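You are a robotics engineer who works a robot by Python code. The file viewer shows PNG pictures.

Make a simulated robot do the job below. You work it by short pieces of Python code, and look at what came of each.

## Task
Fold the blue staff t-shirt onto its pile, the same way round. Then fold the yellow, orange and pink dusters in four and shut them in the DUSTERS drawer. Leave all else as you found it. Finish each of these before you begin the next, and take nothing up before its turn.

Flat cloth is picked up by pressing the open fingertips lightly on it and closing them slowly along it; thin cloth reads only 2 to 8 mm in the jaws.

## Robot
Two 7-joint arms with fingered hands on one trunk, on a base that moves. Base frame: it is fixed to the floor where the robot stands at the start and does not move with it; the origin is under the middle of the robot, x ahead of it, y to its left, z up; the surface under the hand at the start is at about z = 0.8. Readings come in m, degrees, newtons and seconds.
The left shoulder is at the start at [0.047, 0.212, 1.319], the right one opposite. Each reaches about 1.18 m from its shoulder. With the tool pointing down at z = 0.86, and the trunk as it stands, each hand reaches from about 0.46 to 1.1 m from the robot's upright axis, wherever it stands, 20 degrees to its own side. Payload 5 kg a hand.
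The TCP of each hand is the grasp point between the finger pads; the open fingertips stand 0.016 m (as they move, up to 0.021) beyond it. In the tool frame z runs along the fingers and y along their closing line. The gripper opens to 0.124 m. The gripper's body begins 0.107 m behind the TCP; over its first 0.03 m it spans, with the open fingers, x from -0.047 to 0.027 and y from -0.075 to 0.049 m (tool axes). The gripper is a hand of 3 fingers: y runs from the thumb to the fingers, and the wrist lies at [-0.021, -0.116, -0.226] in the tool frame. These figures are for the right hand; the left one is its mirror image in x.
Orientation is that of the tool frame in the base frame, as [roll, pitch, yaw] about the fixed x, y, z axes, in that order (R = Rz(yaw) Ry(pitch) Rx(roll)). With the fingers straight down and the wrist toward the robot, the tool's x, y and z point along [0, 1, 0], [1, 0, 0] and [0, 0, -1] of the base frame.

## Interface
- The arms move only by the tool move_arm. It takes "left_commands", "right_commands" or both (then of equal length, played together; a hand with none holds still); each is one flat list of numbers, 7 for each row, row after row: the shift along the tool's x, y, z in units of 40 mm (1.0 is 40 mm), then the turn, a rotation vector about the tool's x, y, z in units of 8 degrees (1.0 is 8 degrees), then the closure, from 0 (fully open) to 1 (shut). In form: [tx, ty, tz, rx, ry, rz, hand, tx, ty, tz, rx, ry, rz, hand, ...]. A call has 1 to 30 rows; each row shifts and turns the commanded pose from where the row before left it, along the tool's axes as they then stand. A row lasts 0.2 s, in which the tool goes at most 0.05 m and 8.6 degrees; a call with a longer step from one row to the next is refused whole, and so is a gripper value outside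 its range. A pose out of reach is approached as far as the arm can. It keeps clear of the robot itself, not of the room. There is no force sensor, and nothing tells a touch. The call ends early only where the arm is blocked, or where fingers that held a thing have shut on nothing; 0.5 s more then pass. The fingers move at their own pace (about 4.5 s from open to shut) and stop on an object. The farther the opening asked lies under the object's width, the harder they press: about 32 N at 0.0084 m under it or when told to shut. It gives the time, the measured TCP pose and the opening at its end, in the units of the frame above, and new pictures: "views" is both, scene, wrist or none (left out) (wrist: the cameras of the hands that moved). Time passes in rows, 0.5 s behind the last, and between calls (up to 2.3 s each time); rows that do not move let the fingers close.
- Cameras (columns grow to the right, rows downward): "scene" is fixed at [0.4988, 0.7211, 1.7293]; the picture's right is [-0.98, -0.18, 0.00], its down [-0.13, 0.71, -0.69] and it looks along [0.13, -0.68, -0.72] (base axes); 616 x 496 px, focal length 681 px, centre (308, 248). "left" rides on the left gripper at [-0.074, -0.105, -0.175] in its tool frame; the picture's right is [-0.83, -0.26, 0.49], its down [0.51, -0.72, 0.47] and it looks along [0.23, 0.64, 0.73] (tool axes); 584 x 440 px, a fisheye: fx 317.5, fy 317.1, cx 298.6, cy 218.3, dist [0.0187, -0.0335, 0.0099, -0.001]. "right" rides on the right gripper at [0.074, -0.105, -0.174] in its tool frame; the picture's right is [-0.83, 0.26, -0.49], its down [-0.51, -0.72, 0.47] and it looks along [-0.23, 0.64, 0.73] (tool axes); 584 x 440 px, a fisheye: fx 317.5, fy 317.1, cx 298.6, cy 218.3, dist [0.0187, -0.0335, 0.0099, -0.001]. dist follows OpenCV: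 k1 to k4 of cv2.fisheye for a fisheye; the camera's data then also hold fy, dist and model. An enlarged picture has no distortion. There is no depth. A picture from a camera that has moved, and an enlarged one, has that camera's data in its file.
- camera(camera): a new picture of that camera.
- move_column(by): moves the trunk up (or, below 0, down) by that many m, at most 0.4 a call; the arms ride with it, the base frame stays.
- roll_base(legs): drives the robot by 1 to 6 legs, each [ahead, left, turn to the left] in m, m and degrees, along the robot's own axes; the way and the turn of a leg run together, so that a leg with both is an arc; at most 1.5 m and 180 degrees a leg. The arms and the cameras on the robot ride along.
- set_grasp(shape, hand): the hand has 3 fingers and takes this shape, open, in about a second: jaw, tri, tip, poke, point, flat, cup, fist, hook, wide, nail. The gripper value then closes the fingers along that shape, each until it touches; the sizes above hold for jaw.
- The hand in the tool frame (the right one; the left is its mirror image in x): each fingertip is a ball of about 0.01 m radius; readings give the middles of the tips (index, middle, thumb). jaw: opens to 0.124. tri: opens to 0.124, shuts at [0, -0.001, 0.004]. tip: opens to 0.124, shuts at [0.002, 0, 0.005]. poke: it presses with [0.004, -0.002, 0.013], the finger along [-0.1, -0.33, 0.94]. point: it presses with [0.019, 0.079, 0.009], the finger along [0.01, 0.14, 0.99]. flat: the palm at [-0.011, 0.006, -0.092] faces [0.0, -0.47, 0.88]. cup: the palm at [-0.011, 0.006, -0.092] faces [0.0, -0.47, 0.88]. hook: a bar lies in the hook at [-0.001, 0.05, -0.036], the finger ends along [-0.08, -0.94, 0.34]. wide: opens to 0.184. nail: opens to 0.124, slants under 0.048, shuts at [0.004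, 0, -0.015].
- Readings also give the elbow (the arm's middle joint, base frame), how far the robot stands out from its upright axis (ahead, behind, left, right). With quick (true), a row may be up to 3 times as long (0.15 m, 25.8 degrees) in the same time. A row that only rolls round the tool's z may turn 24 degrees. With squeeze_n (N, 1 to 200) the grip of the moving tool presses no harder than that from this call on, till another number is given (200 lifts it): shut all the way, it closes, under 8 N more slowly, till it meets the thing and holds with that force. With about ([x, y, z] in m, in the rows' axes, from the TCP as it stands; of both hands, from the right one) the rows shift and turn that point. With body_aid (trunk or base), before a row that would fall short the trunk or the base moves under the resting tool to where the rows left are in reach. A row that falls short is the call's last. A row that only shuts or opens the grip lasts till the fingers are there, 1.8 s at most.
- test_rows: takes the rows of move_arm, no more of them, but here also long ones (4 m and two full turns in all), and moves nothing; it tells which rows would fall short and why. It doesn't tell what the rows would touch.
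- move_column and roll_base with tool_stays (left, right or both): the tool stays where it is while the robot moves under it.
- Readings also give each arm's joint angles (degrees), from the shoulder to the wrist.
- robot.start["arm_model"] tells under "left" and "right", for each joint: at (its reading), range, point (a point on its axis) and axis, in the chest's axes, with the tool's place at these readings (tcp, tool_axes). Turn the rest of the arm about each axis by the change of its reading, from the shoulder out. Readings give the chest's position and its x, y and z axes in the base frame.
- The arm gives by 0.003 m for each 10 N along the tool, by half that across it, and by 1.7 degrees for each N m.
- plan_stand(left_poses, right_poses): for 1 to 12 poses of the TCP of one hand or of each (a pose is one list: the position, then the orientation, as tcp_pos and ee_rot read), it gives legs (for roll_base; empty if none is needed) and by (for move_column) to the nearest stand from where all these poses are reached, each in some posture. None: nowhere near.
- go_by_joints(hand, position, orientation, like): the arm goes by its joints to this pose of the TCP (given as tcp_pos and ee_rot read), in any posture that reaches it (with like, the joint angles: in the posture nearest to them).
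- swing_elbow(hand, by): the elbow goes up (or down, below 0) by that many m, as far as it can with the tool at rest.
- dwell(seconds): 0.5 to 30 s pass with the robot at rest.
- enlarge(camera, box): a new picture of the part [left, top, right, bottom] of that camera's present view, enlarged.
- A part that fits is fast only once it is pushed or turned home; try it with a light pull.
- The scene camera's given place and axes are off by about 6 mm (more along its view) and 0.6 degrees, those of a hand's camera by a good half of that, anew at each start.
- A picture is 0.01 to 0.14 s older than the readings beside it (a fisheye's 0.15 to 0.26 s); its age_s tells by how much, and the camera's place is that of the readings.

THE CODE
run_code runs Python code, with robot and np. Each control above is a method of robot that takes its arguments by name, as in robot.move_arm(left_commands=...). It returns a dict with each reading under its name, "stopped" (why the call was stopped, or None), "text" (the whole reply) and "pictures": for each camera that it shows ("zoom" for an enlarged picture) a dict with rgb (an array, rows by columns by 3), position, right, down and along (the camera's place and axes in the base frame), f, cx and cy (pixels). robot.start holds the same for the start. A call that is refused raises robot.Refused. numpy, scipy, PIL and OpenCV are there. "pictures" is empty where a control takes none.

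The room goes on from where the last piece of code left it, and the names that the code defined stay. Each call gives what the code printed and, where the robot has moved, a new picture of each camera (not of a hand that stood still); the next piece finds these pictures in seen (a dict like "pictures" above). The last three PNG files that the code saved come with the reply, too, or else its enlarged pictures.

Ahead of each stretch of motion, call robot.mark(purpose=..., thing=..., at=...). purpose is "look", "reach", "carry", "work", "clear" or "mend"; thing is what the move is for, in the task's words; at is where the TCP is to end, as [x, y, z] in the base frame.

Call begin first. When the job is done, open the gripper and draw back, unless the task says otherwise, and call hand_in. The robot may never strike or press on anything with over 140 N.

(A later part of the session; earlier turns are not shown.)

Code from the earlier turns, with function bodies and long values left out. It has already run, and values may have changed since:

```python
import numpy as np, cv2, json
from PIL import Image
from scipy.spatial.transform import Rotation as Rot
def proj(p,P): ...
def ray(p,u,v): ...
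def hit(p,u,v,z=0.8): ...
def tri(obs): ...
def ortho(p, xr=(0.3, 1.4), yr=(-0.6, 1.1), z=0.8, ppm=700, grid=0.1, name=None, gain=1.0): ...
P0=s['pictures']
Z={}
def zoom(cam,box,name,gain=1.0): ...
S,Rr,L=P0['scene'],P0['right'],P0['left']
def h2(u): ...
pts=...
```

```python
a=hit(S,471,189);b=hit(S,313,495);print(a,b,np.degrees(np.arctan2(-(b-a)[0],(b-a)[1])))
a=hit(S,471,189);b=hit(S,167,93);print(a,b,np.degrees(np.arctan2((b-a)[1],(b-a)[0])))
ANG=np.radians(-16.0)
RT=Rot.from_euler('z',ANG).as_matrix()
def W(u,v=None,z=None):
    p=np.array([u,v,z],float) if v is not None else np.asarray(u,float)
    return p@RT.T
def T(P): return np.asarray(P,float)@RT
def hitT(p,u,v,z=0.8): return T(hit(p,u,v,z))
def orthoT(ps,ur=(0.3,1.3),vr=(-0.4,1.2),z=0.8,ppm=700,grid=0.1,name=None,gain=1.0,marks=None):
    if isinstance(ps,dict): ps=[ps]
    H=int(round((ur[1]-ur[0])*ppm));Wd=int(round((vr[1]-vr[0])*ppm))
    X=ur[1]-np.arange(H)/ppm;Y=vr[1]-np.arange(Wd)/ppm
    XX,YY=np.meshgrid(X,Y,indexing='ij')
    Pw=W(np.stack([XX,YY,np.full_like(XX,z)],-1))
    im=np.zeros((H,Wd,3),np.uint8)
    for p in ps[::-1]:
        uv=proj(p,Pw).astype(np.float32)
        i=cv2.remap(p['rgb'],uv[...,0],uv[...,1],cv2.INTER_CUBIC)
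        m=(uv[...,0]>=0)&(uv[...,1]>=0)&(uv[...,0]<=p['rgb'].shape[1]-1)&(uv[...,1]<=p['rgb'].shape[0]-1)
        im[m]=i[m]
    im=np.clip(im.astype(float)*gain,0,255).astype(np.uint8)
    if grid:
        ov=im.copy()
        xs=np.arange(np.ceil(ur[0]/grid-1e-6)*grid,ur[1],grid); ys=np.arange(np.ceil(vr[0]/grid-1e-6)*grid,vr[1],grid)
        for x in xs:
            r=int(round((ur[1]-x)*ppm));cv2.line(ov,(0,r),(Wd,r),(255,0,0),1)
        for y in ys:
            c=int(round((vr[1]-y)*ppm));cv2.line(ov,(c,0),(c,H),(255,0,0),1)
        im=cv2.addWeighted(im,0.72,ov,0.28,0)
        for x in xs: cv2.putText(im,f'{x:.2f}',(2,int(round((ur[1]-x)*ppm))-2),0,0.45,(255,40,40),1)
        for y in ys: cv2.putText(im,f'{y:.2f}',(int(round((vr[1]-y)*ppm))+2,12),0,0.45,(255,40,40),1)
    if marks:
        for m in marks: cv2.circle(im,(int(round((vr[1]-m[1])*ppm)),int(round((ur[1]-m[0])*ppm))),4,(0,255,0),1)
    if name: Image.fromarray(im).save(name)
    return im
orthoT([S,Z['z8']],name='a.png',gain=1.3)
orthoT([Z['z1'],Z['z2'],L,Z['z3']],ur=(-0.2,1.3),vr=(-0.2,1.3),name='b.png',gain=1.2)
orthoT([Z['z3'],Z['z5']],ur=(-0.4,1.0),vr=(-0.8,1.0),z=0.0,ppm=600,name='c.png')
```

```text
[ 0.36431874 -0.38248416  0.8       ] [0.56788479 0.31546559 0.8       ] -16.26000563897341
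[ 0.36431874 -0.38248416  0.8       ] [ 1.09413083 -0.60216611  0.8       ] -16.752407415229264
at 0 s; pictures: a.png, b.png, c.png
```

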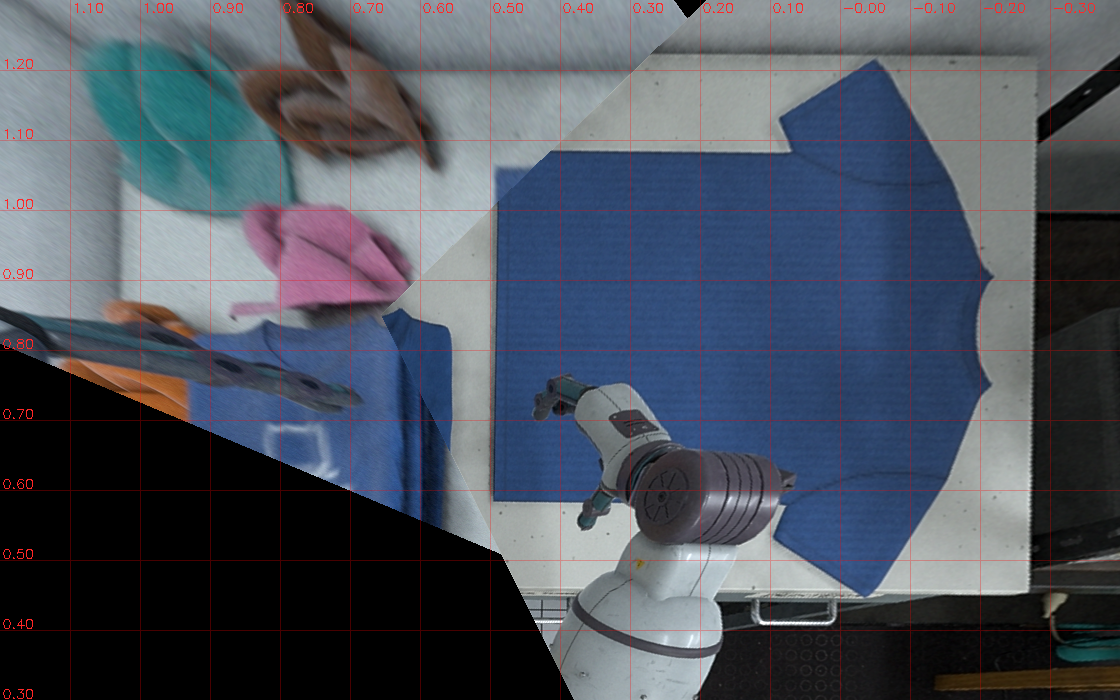

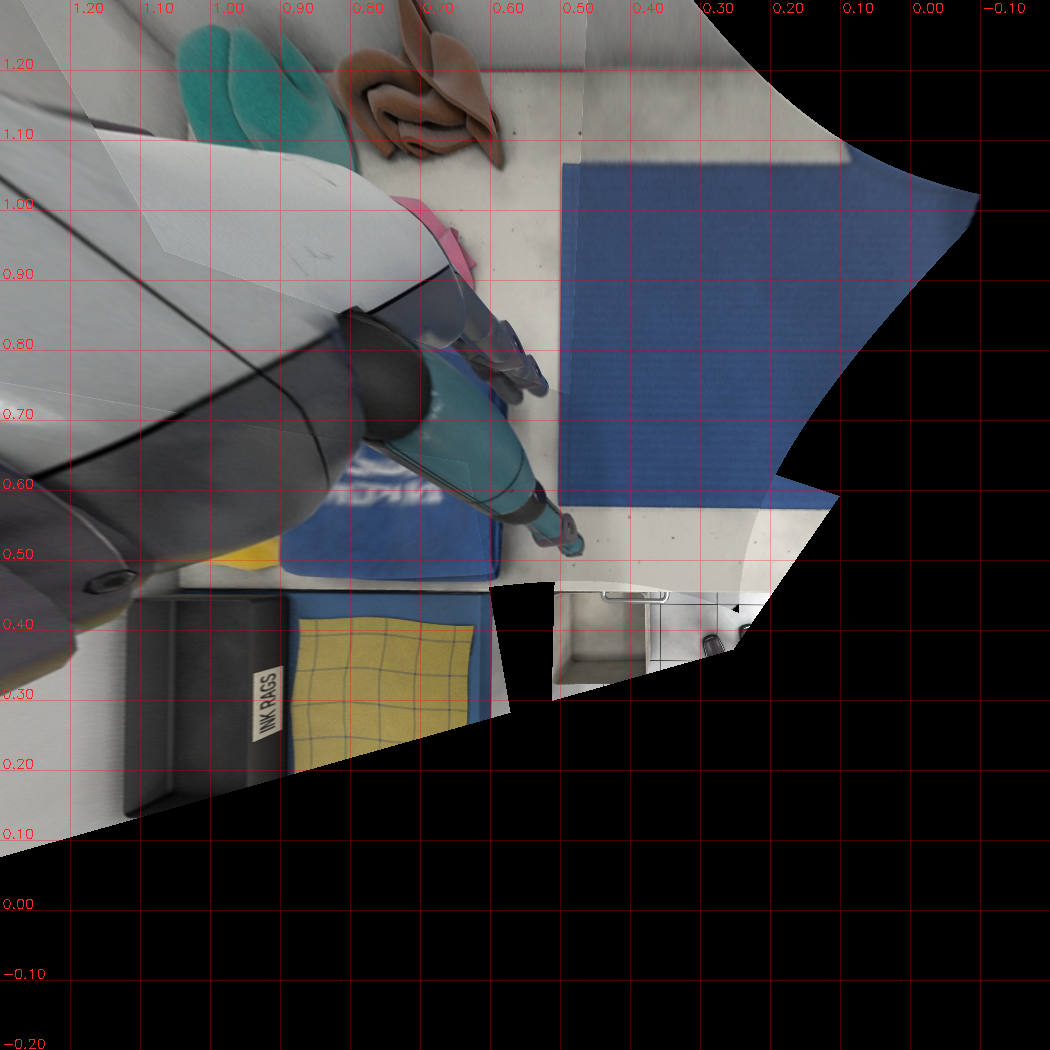

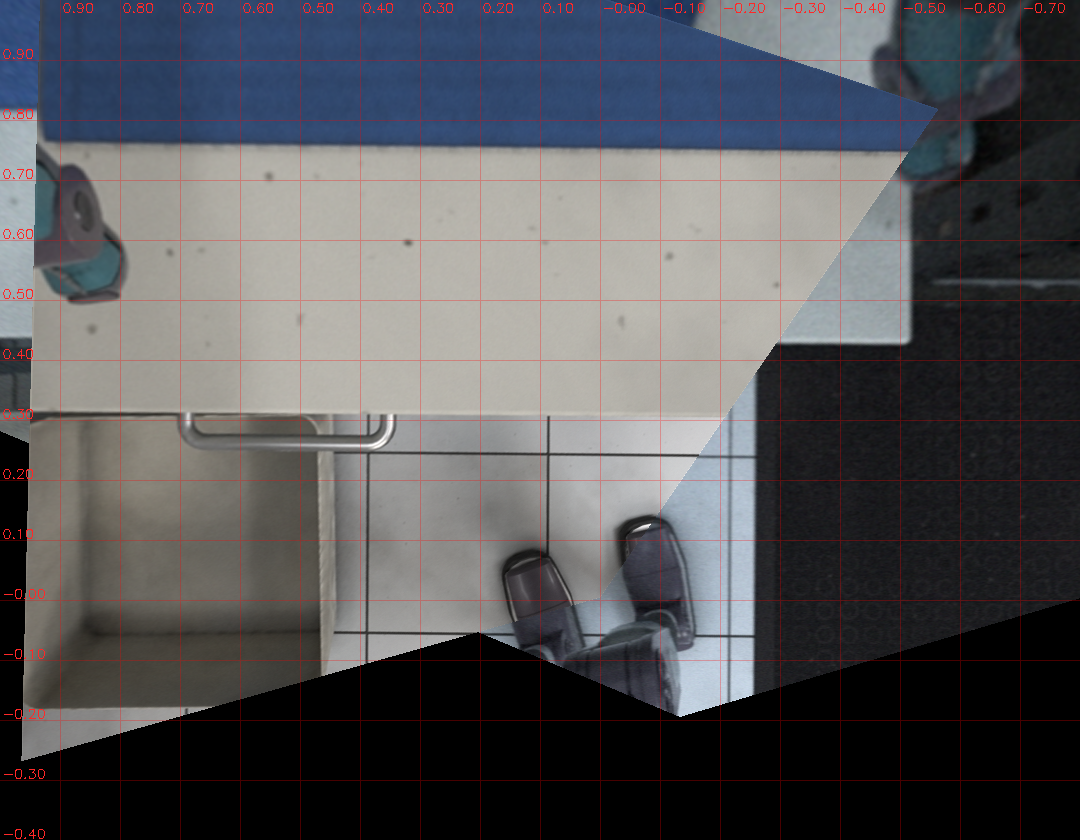

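```python
zoom('scene',[400,0,560,200],'z10',1.8)
zoom('right',[200,330,584,440],'z11',1.6)
zoom('right',[460,200,584,440],'z12',1.6)
for uv in [(437,175),(460,182),(457,50),(483,50)]:
    print(uv,[hitT(S,*uv,z).round(3) for z in (0.7,0.8,0.9,1.0,1.1)])
for uv in [(420,282),(584,295),(400,305),(584,357)]:
    print(uv,[hitT(Z['z5'],*uv,z).round(3) for z in (0.7,0.8,0.9,1.0,1.1)])
X,e=tri([(Z['z7'],404,401),(S,59.5,445)]);print('pile far right',T(X),e)
X,e=tri([(Z['z7'],305,295),(S,10,475)]);print('pile neck r',T(X),e)
print(hitT(Z['z7'],388,437,0.8))
```

```text
z10 (496, 616, 3) {'position': array([0.4988, 0.7211, 1.7293]), 'right': array([-0.9828, -0.1846,  0.    ]), 'down': array([-0.1332,  0.7093, -0.6922]), 'along': array([ 0.1278, -0.6803, -0.7217]), 'f': 1689.8, 'cx': -118.6, 'cy': 615.0, 'age_s': 0.035}
z11 (584, 584, 3) {'position': array([ 0.3921, -0.2661,  1.1738]), 'right': array([ 0.2648, -0.8294,  0.4918]), 'down': array([-0.7194, -0.5096, -0.4719]), 'along': array([ 0.6421, -0.2288, -0.7316]), 'f': 230.6, 'cx': 89.4, 'cy': 89.4, 'age_s': 0.229}
z12 (584, 584, 3) {'position': array([ 0.3921, -0.2661,  1.1738]), 'right': array([ 0.2648, -0.8294,  0.4918]), 'down': array([-0.7194, -0.5096, -0.4719]), 'along': array([ 0.6421, -0.2288, -0.7316]), 'f': 262.4, 'cx': 21.2, 'cy': 21.2, 'age_s': 0.229}
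(437, 175) [array([ 0.56 , -0.398,  0.7  ]), array([ 0.533, -0.278,  0.8  ]), array([ 0.506, -0.159,  0.9  ]), array([ 0.479, -0.04 ,  1.   ]), array([0.452, 0.08 , 1.1  ])]
(460, 182) [array([ 0.504, -0.398,  0.7  ]), array([ 0.483, -0.278,  0.8  ]), array([ 0.461, -0.159,  0.9  ]), array([ 0.439, -0.04 ,  1.   ]), array([0.418, 0.08 , 1.1  ])]
(457, 50) [array([ 0.694, -0.957,  0.7  ]), array([ 0.654, -0.784,  0.8  ]), array([ 0.614, -0.61 ,  0.9  ]), array([ 0.573, -0.436,  1.   ]), array([ 0.533, -0.262,  1.1  ])]
(483, 50) [array([ 0.626, -0.991,  0.7  ]), array([ 0.593, -0.814,  0.8  ]), array([ 0.559, -0.637,  0.9  ]), array([ 0.526, -0.46 ,  1.   ]), array([ 0.492, -0.283,  1.1  ])]
(420, 282) [array([ 0.531, -0.319,  0.7  ]), array([ 0.514, -0.283,  0.8  ]), array([ 0.497, -0.247,  0.9  ]), array([ 0.48 , -0.211,  1.   ]), array([ 0.463, -0.174,  1.1  ])]
(584, 295) [array([ 0.764, -0.745,  0.7  ]), array([ 0.698, -0.619,  0.8  ]), array([ 0.632, -0.493,  0.9  ]), array([ 0.565, -0.367,  1.   ]), array([ 0.499, -0.241,  1.1  ])]
(400, 305) [array([ 0.485, -0.308,  0.7  ]), array([ 0.478, -0.274,  0.8  ]), array([ 0.47 , -0.241,  0.9  ]), array([ 0.463, -0.207,  1.   ]), array([ 0.456, -0.173,  1.1  ])]
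(584, 357) [array([ 0.638, -0.759,  0.7  ]), array([ 0.598, -0.63 ,  0.8  ]), array([ 0.559, -0.501,  0.9  ]), array([ 0.519, -0.372,  1.   ]), array([ 0.48 , -0.243,  1.1  ])]
pile far right [0.80147891 0.57148877 0.83481174] [np.float64(0.0051805338846948965), np.float64(0.005180533884694818)]
pile neck r [0.79072548 0.64908684 0.87584127] [np.float64(0.018726351223793045), np.float64(0.018726351223793184)]
[0.7697295  0.56532331 0.8       ]
at 0 s; pictures: z10.png, z11.png, z12.png
```

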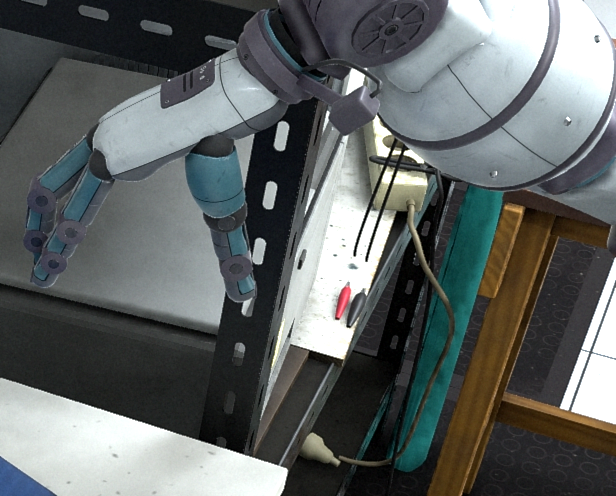

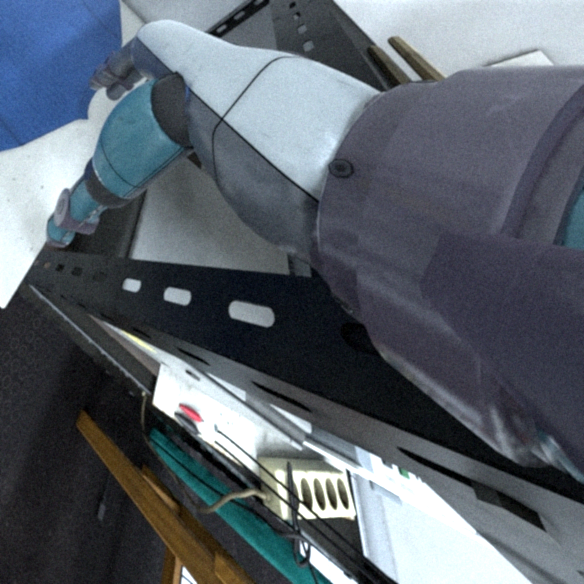

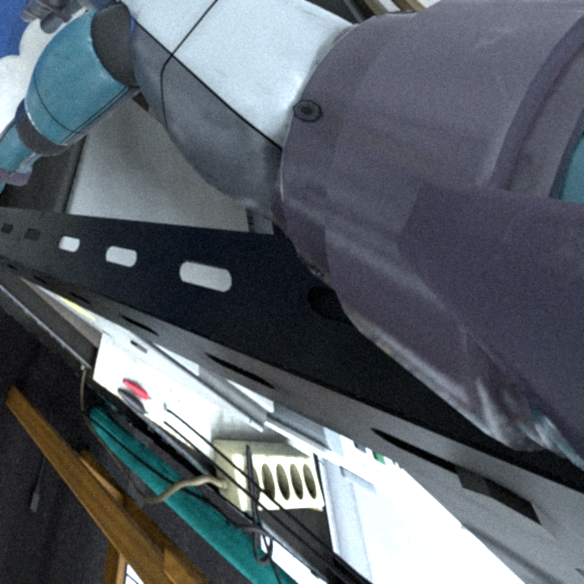

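```python
from scipy.optimize import least_squares
AM=robot.start['arm_model']
ST=dict(robot.start)
def fk(hand,q):
    m=AM[hand]; Rm=np.eye(3); t=np.zeros(3); pts=[]; axs=[]
    for i in range(7):
        p=np.array(m['point'][i]); a=np.array(m['axis'][i]); a=a/np.linalg.norm(a)
        pts.append(Rm@p+t); axs.append(Rm@a)
        Ri=Rot.from_rotvec(a*np.radians(q[i]-m['at'][i])).as_matrix()
        t=Rm@(p-Ri@p)+t; Rm=Rm@Ri
    Rt=Rm@Rot.from_matrix(np.array(m['tool_axes']).T).as_matrix()
    return Rm@np.array(m['tcp'])+t,Rt,np.array(pts),np.array(axs)
def chest_at(bu,bv,hd=0,dz=0):
    # chest pose in T frame for base at (bu,bv), heading hd deg in T frame
    Rz=Rot.from_euler('z',hd,degrees=True).as_matrix()
    return np.array([bu,bv,0])+Rz@np.array([0.0279,0,1.325+dz]), Rz@np.array(robot.start['chest axes']).T
def chest_now():
    return T(ST['chest position']), RT.T@np.array(ST['chest axes']).T
R0=np.array([[0,1,0],[1,0,0],[0,0,-1.]]).T
def ori(yaw=0,tilt=0,side=0):
    # T frame. yaw: turn about z (finger side points to +u at 0, +v at 90); tilt>0: fingertips lean toward tool +y ; side: about tool y
    return Rot.from_euler('z',yaw,degrees=True).as_matrix()@R0@Rot.from_euler('x',-tilt,degrees=True).as_matrix()@Rot.from_euler('y',side,degrees=True).as_matrix()
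def ik(hand,p,R,ch,q0,wreg=0.002):
    cp,cR=ch; pl=cR.T@(np.array(p)-cp); Rl=cR.T@R
    rg=np.array(AM[hand]['range']); lo=rg[:,0]+3; hi=rg[:,1]-3
    q=np.clip(np.array(q0,float),lo,hi)
    for it in range(80):
        a,b,P,A=fk(hand,q)
        e=np.r_[pl-a,0.3*Rot.from_matrix(Rl@b.T).as_rotvec()]
        if np.linalg.norm(e)<2e-4: break
        J=np.r_[np.cross(A,a-P).T,0.3*A.T]
        for k in range(3):
            dq=J.T@np.linalg.solve(J@J.T+1e-4*np.eye(6),e)
            bl=((q<=lo+1e-6)&(dq<0))|((q>=hi-1e-6)&(dq>0))
            if not bl.any(): break
            J=J*(~bl)
        dq=np.degrees(dq); dq*=min(1,12/max(1e-9,np.abs(dq).max()))
        q=np.clip(q+dq,lo,hi)
    a,b,P,A=fk(hand,q)
    return q,np.linalg.norm(pl-a),np.degrees(np.linalg.norm(Rot.from_matrix(Rl@b.T).as_rotvec())),P@cR.T+cp
np.set_printoptions(suppress=True,precision=3,linewidth=170)
print(ori(0,20)[:,2])
for b in [(0.05,0.2),(0.1,0.2),(0.15,0.2)]:
    ch=chest_at(*b);print('base',b)
    for h,p,o in [('right',(0.49,0.02,0.812),(0,0)),('right',(0.69,0.02,1.02),(0,0)),('right',(0.90,0.02,0.82),(0,-25)),('right',(1.16,0.02,0.812),(0,0)),('right',(0.75,0.02,0.82),(0,35)),
                  ('left',(0.595,0.48,0.812),(0,0)),('left',(0.79,0.48,0.82),(0,-25)),('left',(1.055,0.48,0.812),(0,0)),('left',(0.95,-0.17,0.812),(-45,0)),('left',(0.8,0.85,0.85),(0,0)),('right',(0.8,0.59,0.85),(20,0)),('right',(0.95,0.49,0.812),(45,0)),('left',(0.8,0.95,0.82),(45,0))]:
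        q,e,er,P=ik(h,p,ori(*o),ch,AM[h]['at']);print(h,p,o,q.round(0),round(e,3),round(er,1),'elbow',P[3])
```

```text
[ 0.342  0.    -0.94 ]
base (0.05, 0.2)
right (0.49, 0.02, 0.812) (0, 0) [  5.  30. -19. 138.   3. -81.  35.] 0.0 0.0 elbow [ 0.028 -0.244  0.905]
right (0.69, 0.02, 1.02) (0, 0) [  48.   32.  -24.  126.   26. -103.   37.] 0.0 0.0 elbow [ 0.329 -0.251  0.974]
right (0.9, 0.02, 0.82) (0, -25) [ 67.  15. -31.  61.  29. -88.  18.] 0.0 0.0 elbow [ 0.466 -0.12   1.031]
right (1.16, 0.02, 0.812) (0, 0) [ 89.  -0. -41.   5.  33. -36.   7.] 0.065 2.7 elbow [0.557 0.014 1.184]
right (0.75, 0.02, 0.82) (0, 35) [ 17.  17. -15. 112. -15. -39.  32.] 0.0 0.0 elbow [ 0.114 -0.142  0.857]
left (0.595, 0.48, 0.812) (0, 0) [ 12.  30.  -5. 126.  17. -78.  21.] 0.0 0.0 elbow [0.084 0.646 0.9  ]
left (0.79, 0.48, 0.82) (0, -25) [ 51.  23. -17.  84.  27. -97.  13.] 0.0 0.0 elbow [0.361 0.586 0.958]
left (1.055, 0.48, 0.812) (0, 0) [ 73.  12. -18.  38.  20. -53.   2.] 0.0 0.0 elbow [0.497 0.5   1.07 ]
left (0.95, -0.17, 0.812) (-45, 0) [ 87. -20. -83.  20.  70. -35.  -4.] 0.036 4.0 elbow [0.504 0.215 1.16 ]
left (0.8, 0.85, 0.85) (0, 0) [ 42.  43.   4.  73.  47. -66. -16.] 0.0 0.0 elbow [0.267 0.738 1.011]
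right (0.8, 0.59, 0.85) (20, 0) [ 66. -20. -53.  56.   5. -69.  37.] 0.0 0.0 elbow [0.434 0.177 1.034]
right (0.95, 0.49, 0.812) (45, 0) [ 89. -20. -89.  12.  89. -37. -18.] 0.004 0.5 elbow [0.508 0.186 1.171]
left (0.8, 0.95, 0.82) (45, 0) [ 46.  37.   9.  65.  13. -66.  25.] 0.0 0.0 elbow [0.3   0.705 0.998]
base (0.1, 0.2)
right (0.49, 0.02, 0.812) (0, 0) [  3.  40. -25. 141.   1. -79.  45.] 0.014 0.5 elbow [ 0.073 -0.305  0.946]
right (0.69, 0.02, 1.02) (0, 0) [  44.   33.  -22.  133.   26. -106.   39.] 0.0 0.0 elbow [ 0.352 -0.262  0.964]
right (0.9, 0.02, 0.82) (0, -25) [ 61.  19. -31.  73.  30. -92.  22.] 0.0 0.0 elbow [ 0.479 -0.147  1.   ]
right (1.16, 0.02, 0.812) (0, 0) [ 89.   1. -39.   5.  35. -37.   5.] 0.018 0.7 elbow [0.607 0.007 1.184]
right (0.75, 0.02, 0.82) (0, 35) [ 10.  17. -13. 118. -17. -38.  32.] 0.0 0.0 elbow [ 0.113 -0.143  0.858]
left (0.595, 0.48, 0.812) (0, 0) [  5.  30.  -3. 132.  17. -77.  22.] 0.0 0.0 elbow [0.083 0.652 0.908]
left (0.79, 0.48, 0.82) (0, -25) [  45.   25.  -15.   93.   27. -100.   15.] 0.0 0.0 elbow [0.37  0.602 0.939]
left (1.055, 0.48, 0.812) (0, 0) [ 63.  15. -18.  56.  20. -61.   6.] 0.0 0.0 elbow [0.498 0.529 1.013]
left (0.95, -0.17, 0.812) (-45, 0) [ 88. -20. -90.  24.  74. -37.   2.] 0.008 0.9 elbow [0.555 0.214 1.161]
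left (0.8, 0.85, 0.85) (0, 0) [ 33.  45.   8.  81.  49. -67. -14.] 0.0 0.0 elbow [0.264 0.752 1.001]
right (0.8, 0.59, 0.85) (20, 0) [ 61. -18. -55.  66.   2. -75.  40.] 0.0 0.0 elbow [0.463 0.162 1.002]
right (0.95, 0.49, 0.812) (45, 0) [ 73. -13. -47.  41.  33. -53.  -6.] 0.0 0.0 elbow [0.533 0.124 1.067]
left (0.8, 0.95, 0.82) (45, 0) [ 37.  38.  13.  74.  15. -69.  26.] 0.0 0.0 elbow [0.299 0.714 0.979]
base (0.15, 0.2)
right (0.49, 0.02, 0.812) (0, 0) [ 16.  57. -50. 141.  -4. -76.  70.] 0.043 0.9 elbow [ 0.205 -0.399  1.035]
right (0.69, 0.02, 1.02) (0, 0) [  40.   34.  -21.  140.   26. -109.   41.] 0.0 0.0 elbow [ 0.375 -0.272  0.957]
right (0.9, 0.02, 0.82) (0, -25) [ 56.  21. -30.  83.  30. -96.  25.] 0.0 0.0 elbow [ 0.492 -0.17   0.975]
right (1.16, 0.02, 0.812) (0, 0) [ 74.   8. -29.  38.  20. -53.  13.] 0.0 0.0 elbow [ 0.607 -0.065  1.076]
right (0.75, 0.02, 0.82) (0, 35) [  4.  16. -12. 123. -19. -37.  32.] 0.0 0.0 elbow [ 0.111 -0.14   0.864]
left (0.595, 0.48, 0.812) (0, 0) [ -3.  31.  -1. 137.  16. -75.  23.] 0.0 0.0 elbow [0.08  0.656 0.923]
left (0.79, 0.48, 0.82) (0, -25) [  39.   26.  -13.  101.   28. -102.   17.] 0.0 0.0 elbow [0.379 0.615 0.924]
left (1.055, 0.48, 0.812) (0, 0) [ 56.  18. -17.  69.  19. -66.   9.] 0.0 0.0 elbow [0.503 0.55  0.976]
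left (0.95, -0.17, 0.812) (-45, 0) [ 70. -20. -45.  41.  24. -54.  -1.] 0.0 0.0 elbow [0.556 0.224 1.061]
left (0.8, 0.85, 0.85) (0, 0) [ 24.  46.  14.  88.  51. -67. -12.] 0.0 0.0 elbow [0.262 0.762 0.998]
right (0.8, 0.59, 0.85) (20, 0) [ 57. -16. -57.  74.   0. -79.  42.] 0.0 0.0 elbow [0.491 0.152 0.976]
right (0.95, 0.49, 0.812) (45, 0) [ 67.  -9. -49.  56.  29. -59.   0.] 0.0 0.0 elbow [0.56  0.091 1.022]
left (0.8, 0.95, 0.82) (45, 0) [ 30.  39.  17.  82.  17. -71.  26.] 0.0 0.0 elbow [0.298 0.721 0.966]
at 0 s; pictures: none, as the robot has not moved
```

```python
CMD={}
def pose(h):
    return T(ST[h+'_tcp_pos']), RT.T@Rot.from_euler('xyz',ST[h+'_ee_rot'],degrees=True).as_matrix()
def ypr(R):
    # inverse of ori
    M=R@R0.T; e=Rot.from_matrix(M).as_euler('ZYX',degrees=True); return np.array([e[0],-e[1],e[2]])
def baseT():
    b=ST['robot x, y, heading']; return np.r_[T([b[0],b[1],0])[:2],b[2]-np.degrees(ANG)]
def show():
    print('t',ST.get('time_s'),'stopped',ST.get('stopped'),'base',baseT(),'chest z',ST['chest position'][2])
    for h in('left','right'):
        p,R=pose(h); s_=f"{h}: T{np.round(p,4).tolist()} ori{ypr(R).round(1)} w={ST[h+'_width']} elbow{T(ST[h+'_elbow'])} q={ST[h+'_joint angles']}"
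        if h in CMD: s_+=f" dev(mm){((p-CMD[h][0])*1000).round(1)} {np.degrees(Rot.from_matrix(R@CMD[h][1].T).as_rotvec()).round(1)}"
        print(s_)
def upd(r):
    ST.update({k:v for k,v in r.items() if k!='pictures'}); return r
def sync(hs=('left','right')):
    for h in hs:
        p,R=pose(h); CMD[h]=[p,R,CMD[h][2] if h in CMD else 0.0]
def mark(purpose,thing,at): robot.mark(purpose=purpose,thing=thing,at=[float(x) for x in W(at)])
mark('reach','blue staff t-shirt',[0.61,-0.14,1.0])
r=upd(robot.roll_base(legs=[[0.133,0.185,-16.0]]))
sync();show();print(r['text'])
```

```text
t 7.8 stopped stopped in leg 1: the robot was blocked; the commanded pose is now the measured one base [0.094 0.182 1.7  ] chest z 1.3252
left: T[0.7716, 0.4655, 0.918] ori[ 2.  -0.2 -0.5] w=0.1237 elbow[0.293 0.604 0.92 ] q=[36.9, 26.5, -10.0, 114.4, 21.3, -89.7, 19.4] dev(mm)[0. 0. 0.] [0. 0. 0.]
right: T[0.5991, -0.1439, 1.0003] ori[ 1.9  0.  -0. ] w=0.1237 elbow[ 0.173 -0.372  0.982] q=[15.9, 44.8, 8.7, 140.8, 39.3, -94.1, 28.6] dev(mm)[0. 0. 0.] [0. 0. 0.]
time_s: 7.8
left_tcp_pos: [0.87, 0.2348, 0.918]
left_ee_rot: [-179.8, 0.5, 76.0]
left_width: 0.1237
left_shape: jaw
left_fingertips: [[-0.0087, 0.071, 0.004], [0.0168, 0.0714, 0.0054], [0.0009, -0.072, 0.0018]]
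left_joint angles: [36.9, 26.5, -10.0, 114.4, 21.3, -89.7, 19.4]
left_elbow: [0.4481, 0.4999, 0.9201]
right_tcp_pos: [0.5362, -0.3034, 1.0003]
right_ee_rot: [180.0, 0.0, 75.9]
right_width: 0.1237
right_shape: jaw
right_fingertips: [[0.0086, 0.0713, 0.0037], [-0.0167, 0.0722, 0.0051], [-0.0003, -0.0721, 0.002]]
right_joint angles: [15.9, 44.8, 8.7, 140.8, 39.3, -94.1, 28.6]
right_elbow: [0.0642, -0.4049, 0.982]
trunk travel left (down, up): [-0.505, 0.059]
robot x, y, heading: [0.1408, 0.1487, -14.3]
stands out: [0.78, 0.26, 0.5, 0.65]
chest position: [0.1648, 0.1404, 1.3252]
chest axes: [[0.9173, -0.2334, -0.3228], [0.2463, 0.9692, -0.0009], [0.313, -0.0787, 0.9465]]
stopped in leg 1: the robot was blocked; the commanded pose is now the measured one
at 8 s; pictures: scene, right, left
```

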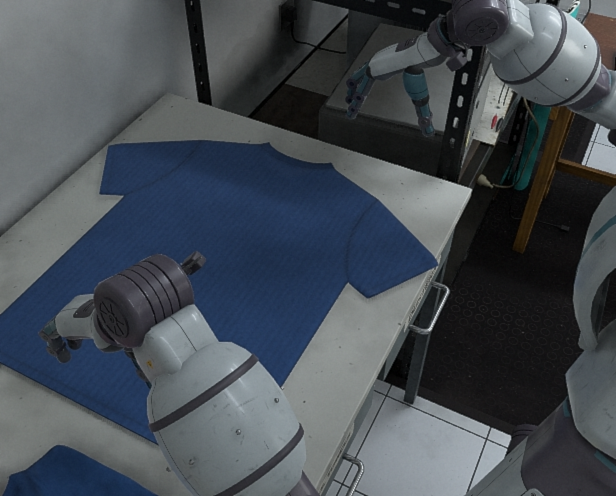

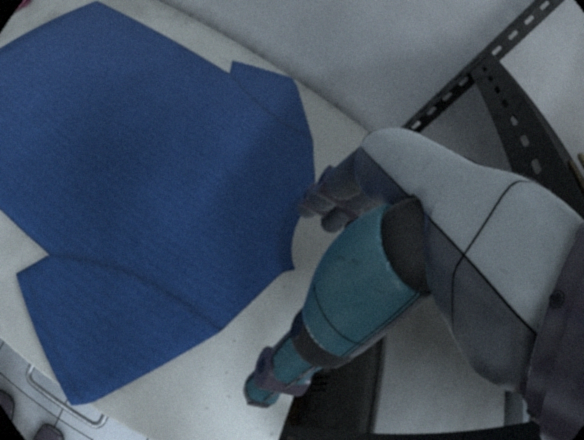

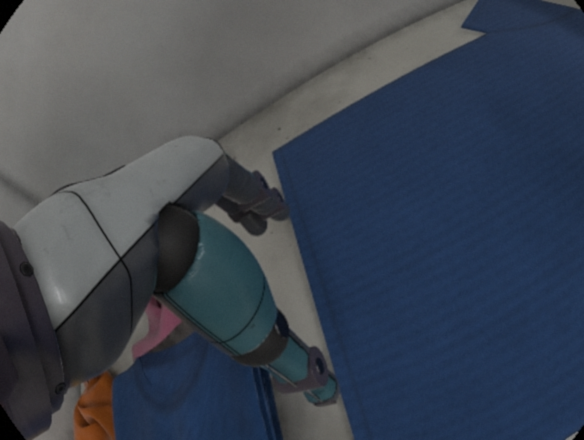

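```python
P1=dict(seen)
zoom('left',[300,330,584,440],'y1',1.2)
zoom('right',[0,100,140,440],'y2',1.2)
zoom('left',[0,300,200,440],'y3',1.3)
```

```text
y1 (584, 584, 3) {'position': array([0.751, 0.19 , 1.094]), 'right': array([-0.458, -0.746, -0.483]), 'down': array([-0.582,  0.662, -0.472]), 'along': array([ 0.672,  0.065, -0.737]), 'f': 272.9, 'cx': -1.4, 'cy': -1.4, 'age_s': 0.221}
y2 (584, 584, 3) {'position': array([ 0.452, -0.207,  1.174]), 'right': array([ 0.053, -0.869,  0.493]), 'down': array([-0.823, -0.317, -0.471]), 'along': array([ 0.565, -0.381, -0.732]), 'f': 212.9, 'cx': 456.4, 'cy': 127.2, 'age_s': 0.217}
y3 (584, 584, 3) {'position': array([0.751, 0.19 , 1.094]), 'right': array([-0.458, -0.746, -0.483]), 'down': array([-0.582,  0.662, -0.472]), 'along': array([ 0.672,  0.065, -0.737]), 'f': 311.9, 'cx': 668.7, 'cy': -85.1, 'age_s': 0.221}
at 8 s; pictures: y1.png, y2.png, y3.png
```

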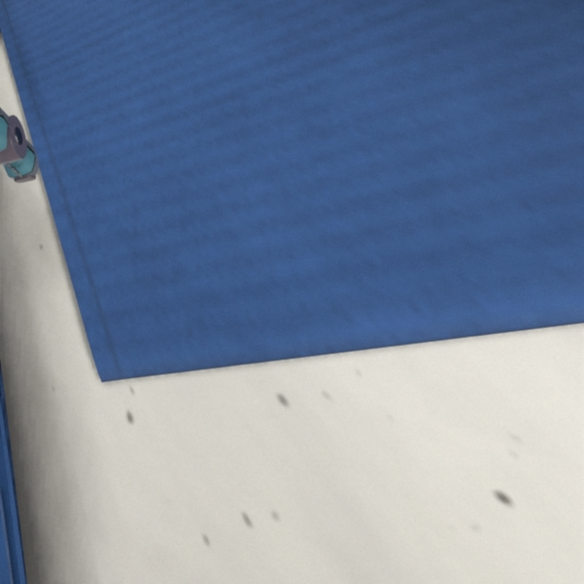

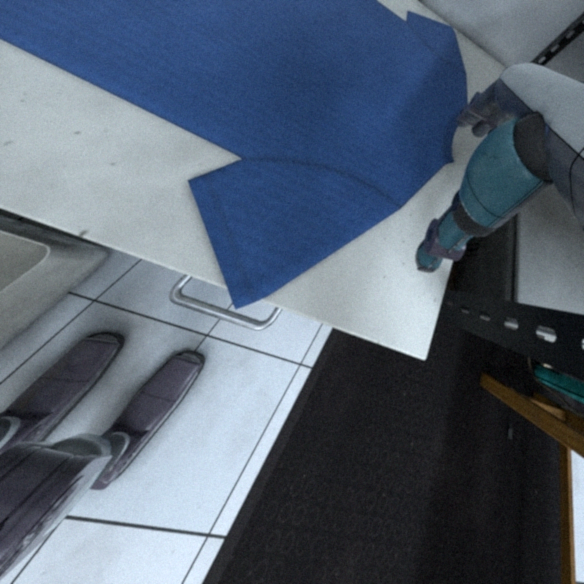

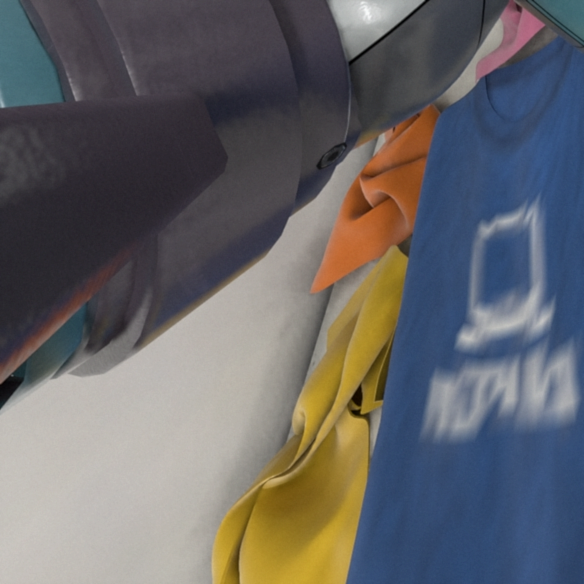

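```python
zoom('right',[0,200,60,440],'y4',1.2)
a=orthoT([Z['z5']],ur=(-0.3,0.8),vr=(-0.4,0.9),z=0.0,ppm=450)
b=orthoT([Z['y2'],Z['y4']],ur=(-0.3,0.8),vr=(-0.4,0.9),z=0.0,ppm=450)
Image.fromarray(np.hstack([a,b])).save('a.png')
orthoT([Z['y3'],P1['left']],ur=(0.4,1.1),vr=(0.4,1.15),z=0.83,ppm=1000,name='b.png',gain=1.2)
```

```text
y4 (584, 584, 3) {'position': array([ 0.452, -0.207,  1.174]), 'right': array([ 0.053, -0.869,  0.493]), 'down': array([-0.823, -0.317, -0.471]), 'along': array([ 0.565, -0.381, -0.732]), 'f': 261.9, 'cx': 561.5, 'cy': 22.1, 'age_s': 0.217}
at 8 s; pictures: y4.png, a.png, b.png
```

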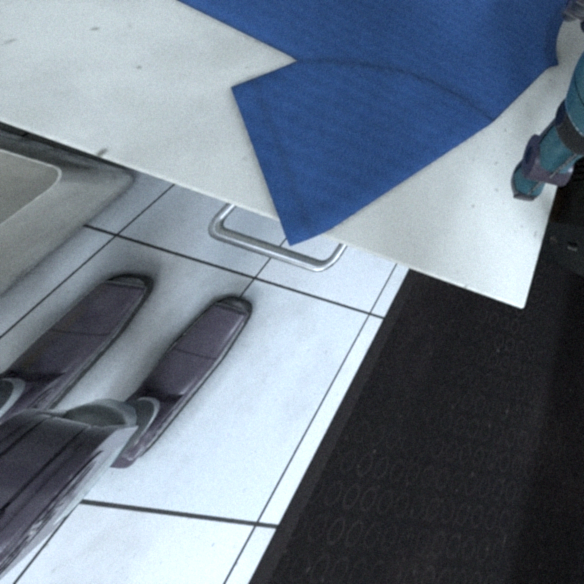

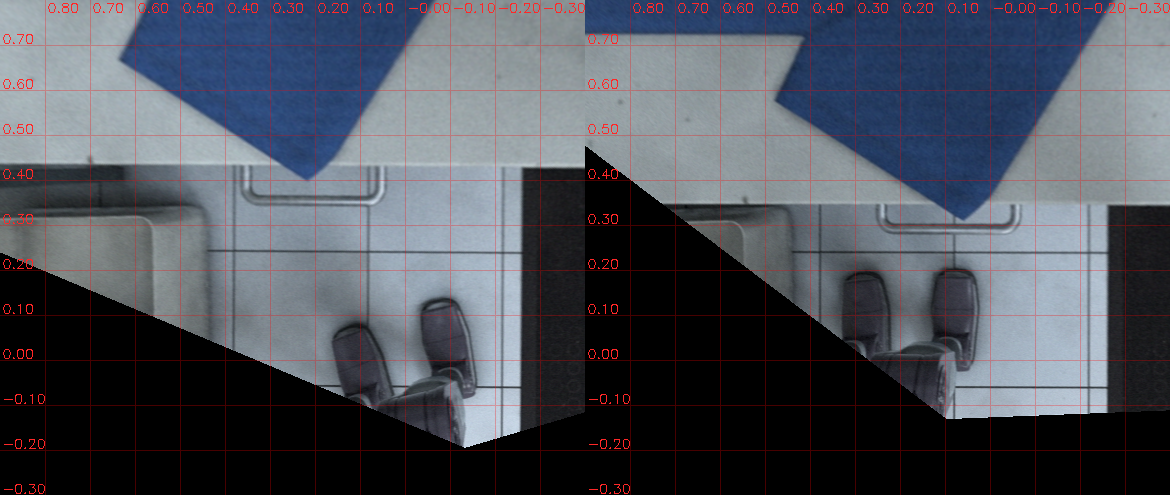

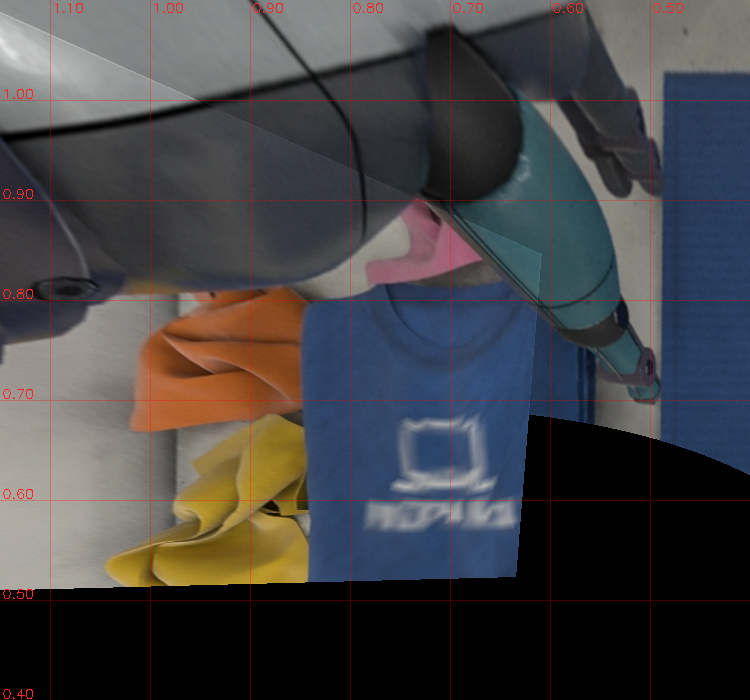

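```python
def bluemask(rgb):
    f=cv2.GaussianBlur(rgb.astype(np.float32),(0,0),0.8)
    r,g,b=f[...,0],f[...,1],f[...,2]
    return ((b-r)/(b+r+1)>0.2)&((b-g)/(b+g+1)>0.11)&(b>35)
def adj(p,x):
    # x: 3 shift (cam axes), 3 rotvec (cam axes)
    B=np.array([p['right'],p['down'],p['along']],float).T
    B2=B@Rot.from_rotvec(x[3:]).as_matrix()
    q=dict(p); q['position']=np.asarray(p['position'])+B@x[:3]; q['right'],q['down'],q['along']=B2.T; return q
def rays(p,uv):
    uv=np.asarray(uv,float)
    a=(uv[:,0]-p['cx'])/p['f']; b=(uv[:,1]-p['cy'])/p.get('fy',p['f'])
    if p.get('model')=='fisheye':
        td=np.hypot(a,b); th=td.copy(); k=p['dist']
        for i in range(6): th=th-(th*(1+k[0]*th**2+k[1]*th**4+k[2]*th**6+k[3]*th**8)-td)/(1+3*k[0]*th**2+5*k[1]*th**4+7*k[2]*th**6+9*k[3]*th**8)
        c=np.stack([a/td*np.sin(th),b/td*np.sin(th),np.cos(th)],-1)
    else: c=np.stack([a,b,np.ones_like(a)],-1)
    d=c@np.array([p['right'],p['down'],p['along']],float)
    return d/np.linalg.norm(d,axis=1,keepdims=True)
def hitsT(p,uv,z):
    d=rays(p,uv);o=np.asarray(p['position']); return T(o+d*((z-o[2])/d[:,2])[:,None])
V0=np.array([[0.578,0.5],[0.578,0.08],[0.528,0.098],[0.443,-0.03],[0.61,-0.145],[0.74,-0.205],[0.895,-0.205],[1.025,-0.145],[1.195,-0.04],[1.115,0.095],[1.07,0.08],[1.07,0.497]])
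E=[(0,1),(1,2),(2,3),(3,4),(4,5),(6,7),(7,8),(8,9),(9,10),(10,11),(11,0)]
views=[('scene',P1['scene']),('scene',S),('right',Rr),('right',P1['right']),('left',L),('left',P1['left'])]
def edgepts(p,V,z,x=np.zeros(6)):
    q=adj(p,x); out=[]; f=cv2.GaussianBlur(p['rgb'].astype(np.float32),(0,0),0.7); bm=bluemask(p['rgb'])
    from scipy.ndimage import map_coordinates as mc
    for ei,(i,j) in enumerate(E):
        Ln=np.linalg.norm(V[j]-V[i])
        for t in np.linspace(0.2,0.8,max(3,int(Ln/0.025))):
            P=V[i]+(V[j]-V[i])*t; d=(V[j]-V[i])/Ln
            a=proj(q,W(P[0],P[1],z)); b=proj(q,W(P[0]+d[0]*0.005,P[1]+d[1]*0.005,z)); tt=(b-a)/max(np.linalg.norm(b-a),1e-6); n=np.array([-tt[1],tt[0]])
            ss=np.arange(-13,13.01,0.25); uv=a+ss[:,None]*n
            if uv.min()<3 or uv[:,0].max()>f.shape[1]-3 or uv[:,1].max()>f.shape[0]-3: continue
            r=mc(f[...,0],[uv[:,1],uv[:,0]],order=1); m=mc(bm.astype(float),[uv[:,1],uv[:,0]],order=0)
            if m[0]==m[-1] or np.abs(np.diff(m)).sum()!=1: continue
            o=0 if m[0]==0 else -1
            if r[o]<95: continue
            g=np.abs(np.gradient(r)); k0=np.argmax(np.abs(np.diff(m))); w=(np.abs(np.arange(len(ss))-k0)<12)*g**3
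            out.append((ei,*(a+n*(w@ss/w.sum()))))
    return np.array(out)
obs=[edgepts(p,V0,0.803) for _,p in views]; print([len(o) for o in obs])
sig={'scene':np.r_[.004,.004,.006,[np.radians(.4)]*3],'right':np.r_[[.003]*3,[np.radians(.3)]*3],'left':np.r_[[.003]*3,[np.radians(.3)]*3]}
def unpack(x): return {'scene':x[:6],'right':x[6:12],'left':x[12:18]},x[18],x[19:].reshape(-1,2)
def res(x):
    c,z,V=unpack(x); R_=[c[k]/sig[k] for k in c]+[[(z-0.803)/0.02],(V-V0).ravel()/0.05]
    for (k,p),o in zip(views,obs):
        q=adj(p,c[k]); P=hitsT(q,o[:,1:],z); ei=o[:,0].astype(int); A=V[np.array(E)[ei,0]];B=V[np.array(E)[ei,1]]; d=(B-A)/np.linalg.norm(B-A,axis=1,keepdims=True)
        R_.append((d[:,0]*(P[:,1]-A[:,1])-d[:,1]*(P[:,0]-A[:,0]))/0.003)
    return np.concatenate(R_)
sol=least_squares(res,np.r_[np.zeros(18),0.803,V0.ravel()],loss='soft_l1',x_scale=0.01)
CAL,ZS,VS=unpack(sol.x)
print({k:np.r_[v[:3]*1000,np.degrees(v[3:])] for k,v in CAL.items()},ZS);print(VS);print(np.median(np.abs(sol.fun[43:]))*3, np.sqrt(np.diag(np.linalg.inv(sol.jac.T@sol.jac)))[18])
orthoT([adj(P1['scene'],CAL['scene'])],ur=(0.35,1.25),vr=(-0.35,0.7),z=ZS,ppm=900,name='a.png',gain=1.3,marks=VS)
```

```text
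[81, 74, 57, 54, 44, 31]
{'scene': array([-0.025,  3.003,  1.077, -0.263,  0.159, -0.557]), 'right': array([ 0.383, -5.202,  2.385,  0.035, -0.098,  0.217]), 'left': array([-0.21 ,  0.957, -2.652,  0.044,  0.031,  0.082])} 0.8007445192268892
[[ 0.575  0.503]
 [ 0.571  0.086]
 [ 0.524  0.106]
 [ 0.435 -0.033]
 [ 0.604 -0.14 ]
 [ 0.744 -0.194]
 [ 0.891 -0.194]
 [ 1.032 -0.14 ]
 [ 1.202 -0.035]
 [ 1.117  0.101]
 [ 1.066  0.086]
 [ 1.068  0.498]]
0.30093553844409704 0.0038346311706130647
Traceback (most recent call last):
  File "code14", line 55, in <module>
    orthoT([adj(P1['scene'],CAL['scene'])],ur=(0.35,1.25),vr=(-0.35,0.7),z=ZS,ppm=900,name='a.png',gain=1.3,marks=VS)
    ~~~~~~^^^^^^^^^^^^^^^^^^^^^^^^^^^^^^^^^^^^^^^^^^^^^^^^^^^^^^^^^^^^^^^^^^^^^^^^^^^^^^^^^^^^^^^^^^^^^^^^^^^^^^^^^^^
  File "code8", line 35, in orthoT
    if marks:
       ^^^^^
ValueError: The truth value of an array with more than one element is ambiguous. Use a.any() or a.all()
at 8 s; pictures: none, as the robot has not moved
```

```python
from scipy.interpolate import PchipInterpolator, CubicSpline
def cal(p,k): return adj(p,CAL[k])
def plan(h,wps,n,ease=True,ts=None):
    """wps: list of (pos, R or (yaw,tilt,side) or None, closure or None); starts at CMD[h]"""
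    P=[CMD[h][0]];Rs=[CMD[h][1]];C=[CMD[h][2]]
    for p,o,c in wps:
        P.append(np.array(p,float) if p is not None else P[-1]); Rs.append(Rs[-1] if o is None else (o if isinstance(o,np.ndarray) and o.shape==(3,3) else ori(*o))); C.append(C[-1] if c is None else c)
    P=np.array(P)
    if ts is None:
        d=[max(np.linalg.norm(P[i+1]-P[i]),np.linalg.norm(Rot.from_matrix(Rs[i+1]@Rs[i].T).as_rotvec())*0.3,1e-3) for i in range(len(P)-1)]
        ts=np.cumsum(d)/np.sum(d)
    ts=np.r_[0,ts]
    x=np.arange(1,n+1)/n
    if ease: x=0.5*x+0.5*(0.5-0.5*np.cos(np.pi*x))
    pp=PchipInterpolator(ts,P)(x)
    from scipy.spatial.transform import Slerp
    rr=Slerp(ts,Rot.from_matrix(np.array(Rs)))(np.clip(x,0,ts[-1])).as_matrix()
    cc=np.array([C[min(np.searchsorted(ts,xx-1e-9),len(C)-1)] for xx in x])
    return list(zip(pp,rr,cc))
def rows(h,tr):
    p,R,_=CMD[h]; out=[]
    for q,Q,c in tr:
        out+=list(R.T@(q-p)/0.04)+list(np.degrees(Rot.from_matrix(R.T@Q).as_rotvec())/8)+[float(c)]
        p,R=q,Q
    return [float(x) for x in out]
def sim(h,tr,verbose=True):
    q=ST[h+'_joint angles']; ch=chest_now(); worst=0; out=[]
    for p,R,c in tr:
        q,e,er,P=ik(h,p,R,ch,q); worst=max(worst,e); out.append(P)
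    out=np.array(out)
    # distance to the rack (u>0.485, v<-0.305) of forearm/upper arm points
    seg=np.concatenate([out[:,a,None]*(1-t)+out[:,b,None]*t for a,b in((1,3),(3,5)) for t in np.linspace(0,1,6)],1).reshape(-1,3)
    dr=np.hypot(np.maximum(0.485-seg[:,0],0),np.maximum(seg[:,1]+0.305,0)).min()
    if verbose: print(h,'ik worst',round(worst,4),'end q',q.round(0),'elbow',out[-1,3],'min elbow z',out[:,3,2].min().round(3),'rack',dr.round(3),'max v',seg[:,1].max().round(3))
    return out
def go(trs,test=False,**kw):
    n=max(len(t) for t in trs.values())
    trs={h:list(t)+[t[-1]]*(n-len(t)) for h,t in trs.items()}
    if test:
        for h,t in trs.items(): sim(h,t)
        a={h+'_commands':rows(h,t[:30]) for h,t in trs.items()}
        for h in trs:
            m=np.array(rows(h,trs[h])).reshape(-1,7); print(h,'max step',(np.linalg.norm(m[:,:3],axis=1).max()*0.04).round(3),(np.linalg.norm(m[:,3:6],axis=1).max()*8).round(1))
        r=robot.test_rows(**a); print(r['text']); return r
    for i in range(0,n,30):
        a={h+'_commands':rows(h,t[i:i+30]) for h,t in trs.items()}
        r=upd(robot.move_arm(**a,**kw))
        for h,t in trs.items(): CMD[h]=list(t[i:i+30][-1])
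        if r['stopped']:
            print('STOPPED',r['stopped']); show(); sync(list(trs)); return r
    return r
tr={'left':plan('left',[((0.66,0.475,0.89),(0,0),0.64),((0.608,0.478,0.845),(0,0),0.64)],15),
    'right':plan('right',[((0.53,-0.06,0.92),(10,0),0.64),((0.497,-0.028,0.845),(15,0),0.64)],15)}
go(tr,test=True);
```

```text
left ik worst 0.0002 end q [ 11.  31.  -3. 131.  20. -81.  20.] elbow [0.104 0.634 0.905] min elbow z 0.905 rack 0.782 max v 0.636
right ik worst 0.0334 end q [ 62.  75. -87. 141.  12. -57.  74.] elbow [ 0.268 -0.48   1.204] min elbow z 0.945 rack 0.118 max v -0.031
left max step 0.015 0.3
right max step 0.019 1.1
right hand would fall short: row 4, 5, 6, 7, 8, 10 (row 4: joint 4 at its end (1 is at the shoulder); short by 0.006 m and 0.0 degrees; the last pose is in reach with the trunk moved by 0.05 m; with body_aid the robot looks for a place from which the rows are in reach)
left fingertips at the last pose, as now bent (base frame): [[0.781, 0.263, 0.842], [0.788, 0.287, 0.841], [0.646, 0.311, 0.844]]
right fingertips at the last pose, as now bent (base frame): [[0.54, -0.157, 0.841], [0.541, -0.182, 0.84], [0.397, -0.163, 0.843]]
at 8 s; pictures: scene
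```

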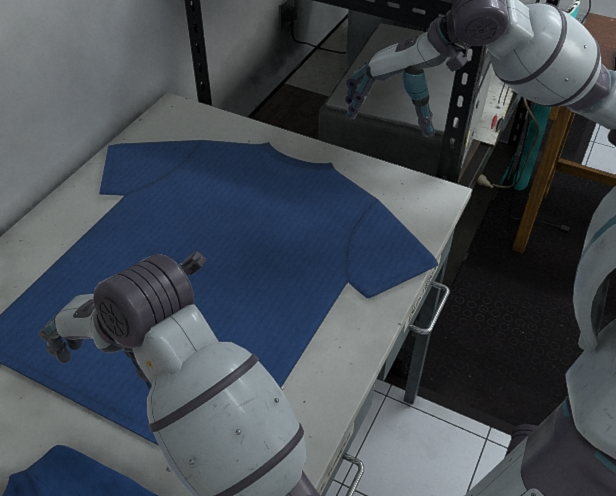

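```python
tr={'left':plan('left',[((0.66,0.475,0.89),(0,0),0.64),((0.61,0.475,0.84),(0,0),0.64)],15),
    'right':plan('right',[((0.545,-0.075,0.90),(35,0),0.64),((0.51,-0.036,0.84),(50,0),0.64)],15)}
r=go(tr,test=True)
if 'short' not in r['text']:
    mark('reach','blue staff t-shirt',[0.51,-0.036,0.84])
    r=go(tr); show(); print(ST['left_fingertips'],ST['right_fingertips'])
```

```text
left ik worst 0.0002 end q [ 11.  30.  -3. 130.  20. -81.  20.] elbow [0.105 0.632 0.904] min elbow z 0.904 rack 0.782 max v 0.634
right ik worst 0.0001 end q [  1.  46.  -4. 136.  52. -67. -14.] elbow [ 0.086 -0.377  0.992] min elbow z 0.982 rack 0.115 max v -0.031
left max step 0.015 0.3
right max step 0.018 4.1
every row is in reach
left fingertips at the last pose, as now bent (base frame): [[0.782, 0.26, 0.837], [0.789, 0.284, 0.836], [0.647, 0.308, 0.839]]
right fingertips at the last pose, as now bent (base frame): [[0.533, -0.128, 0.836], [0.548, -0.149, 0.835], [0.42, -0.216, 0.838]]
t 11.3 stopped None base [0.094 0.182 1.7  ] chest z 1.3255
left: T[0.6092, 0.474, 0.8413] ori[-0.2  0.1  0. ] w=0.0445 elbow[0.104 0.632 0.905] q=[11.0, 30.5, -3.2, 130.2, 20.1, -80.5, 20.0] dev(mm)[-0.8 -1.   1.3] [-0.  -0.1 -0.2]
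right: T[0.5087, -0.0363, 0.8402] ori[49.9 -0.   0. ] w=0.0452 elbow[ 0.086 -0.38   0.994] q=[0.6, 46.6, -4.2, 136.1, 51.6, -66.7, -14.0] dev(mm)[-1.3 -0.3  0.2] [-0.   0.  -0.1]
[[-0.0075, 0.032, 0.005], [0.015, 0.032, 0.005], [-0.0008, -0.0332, 0.0036]] [[0.0081, 0.0318, 0.0047], [-0.0154, 0.0319, 0.0056], [-0.0002, -0.0334, 0.0032]]
at 11 s; pictures: scene, right, left
```

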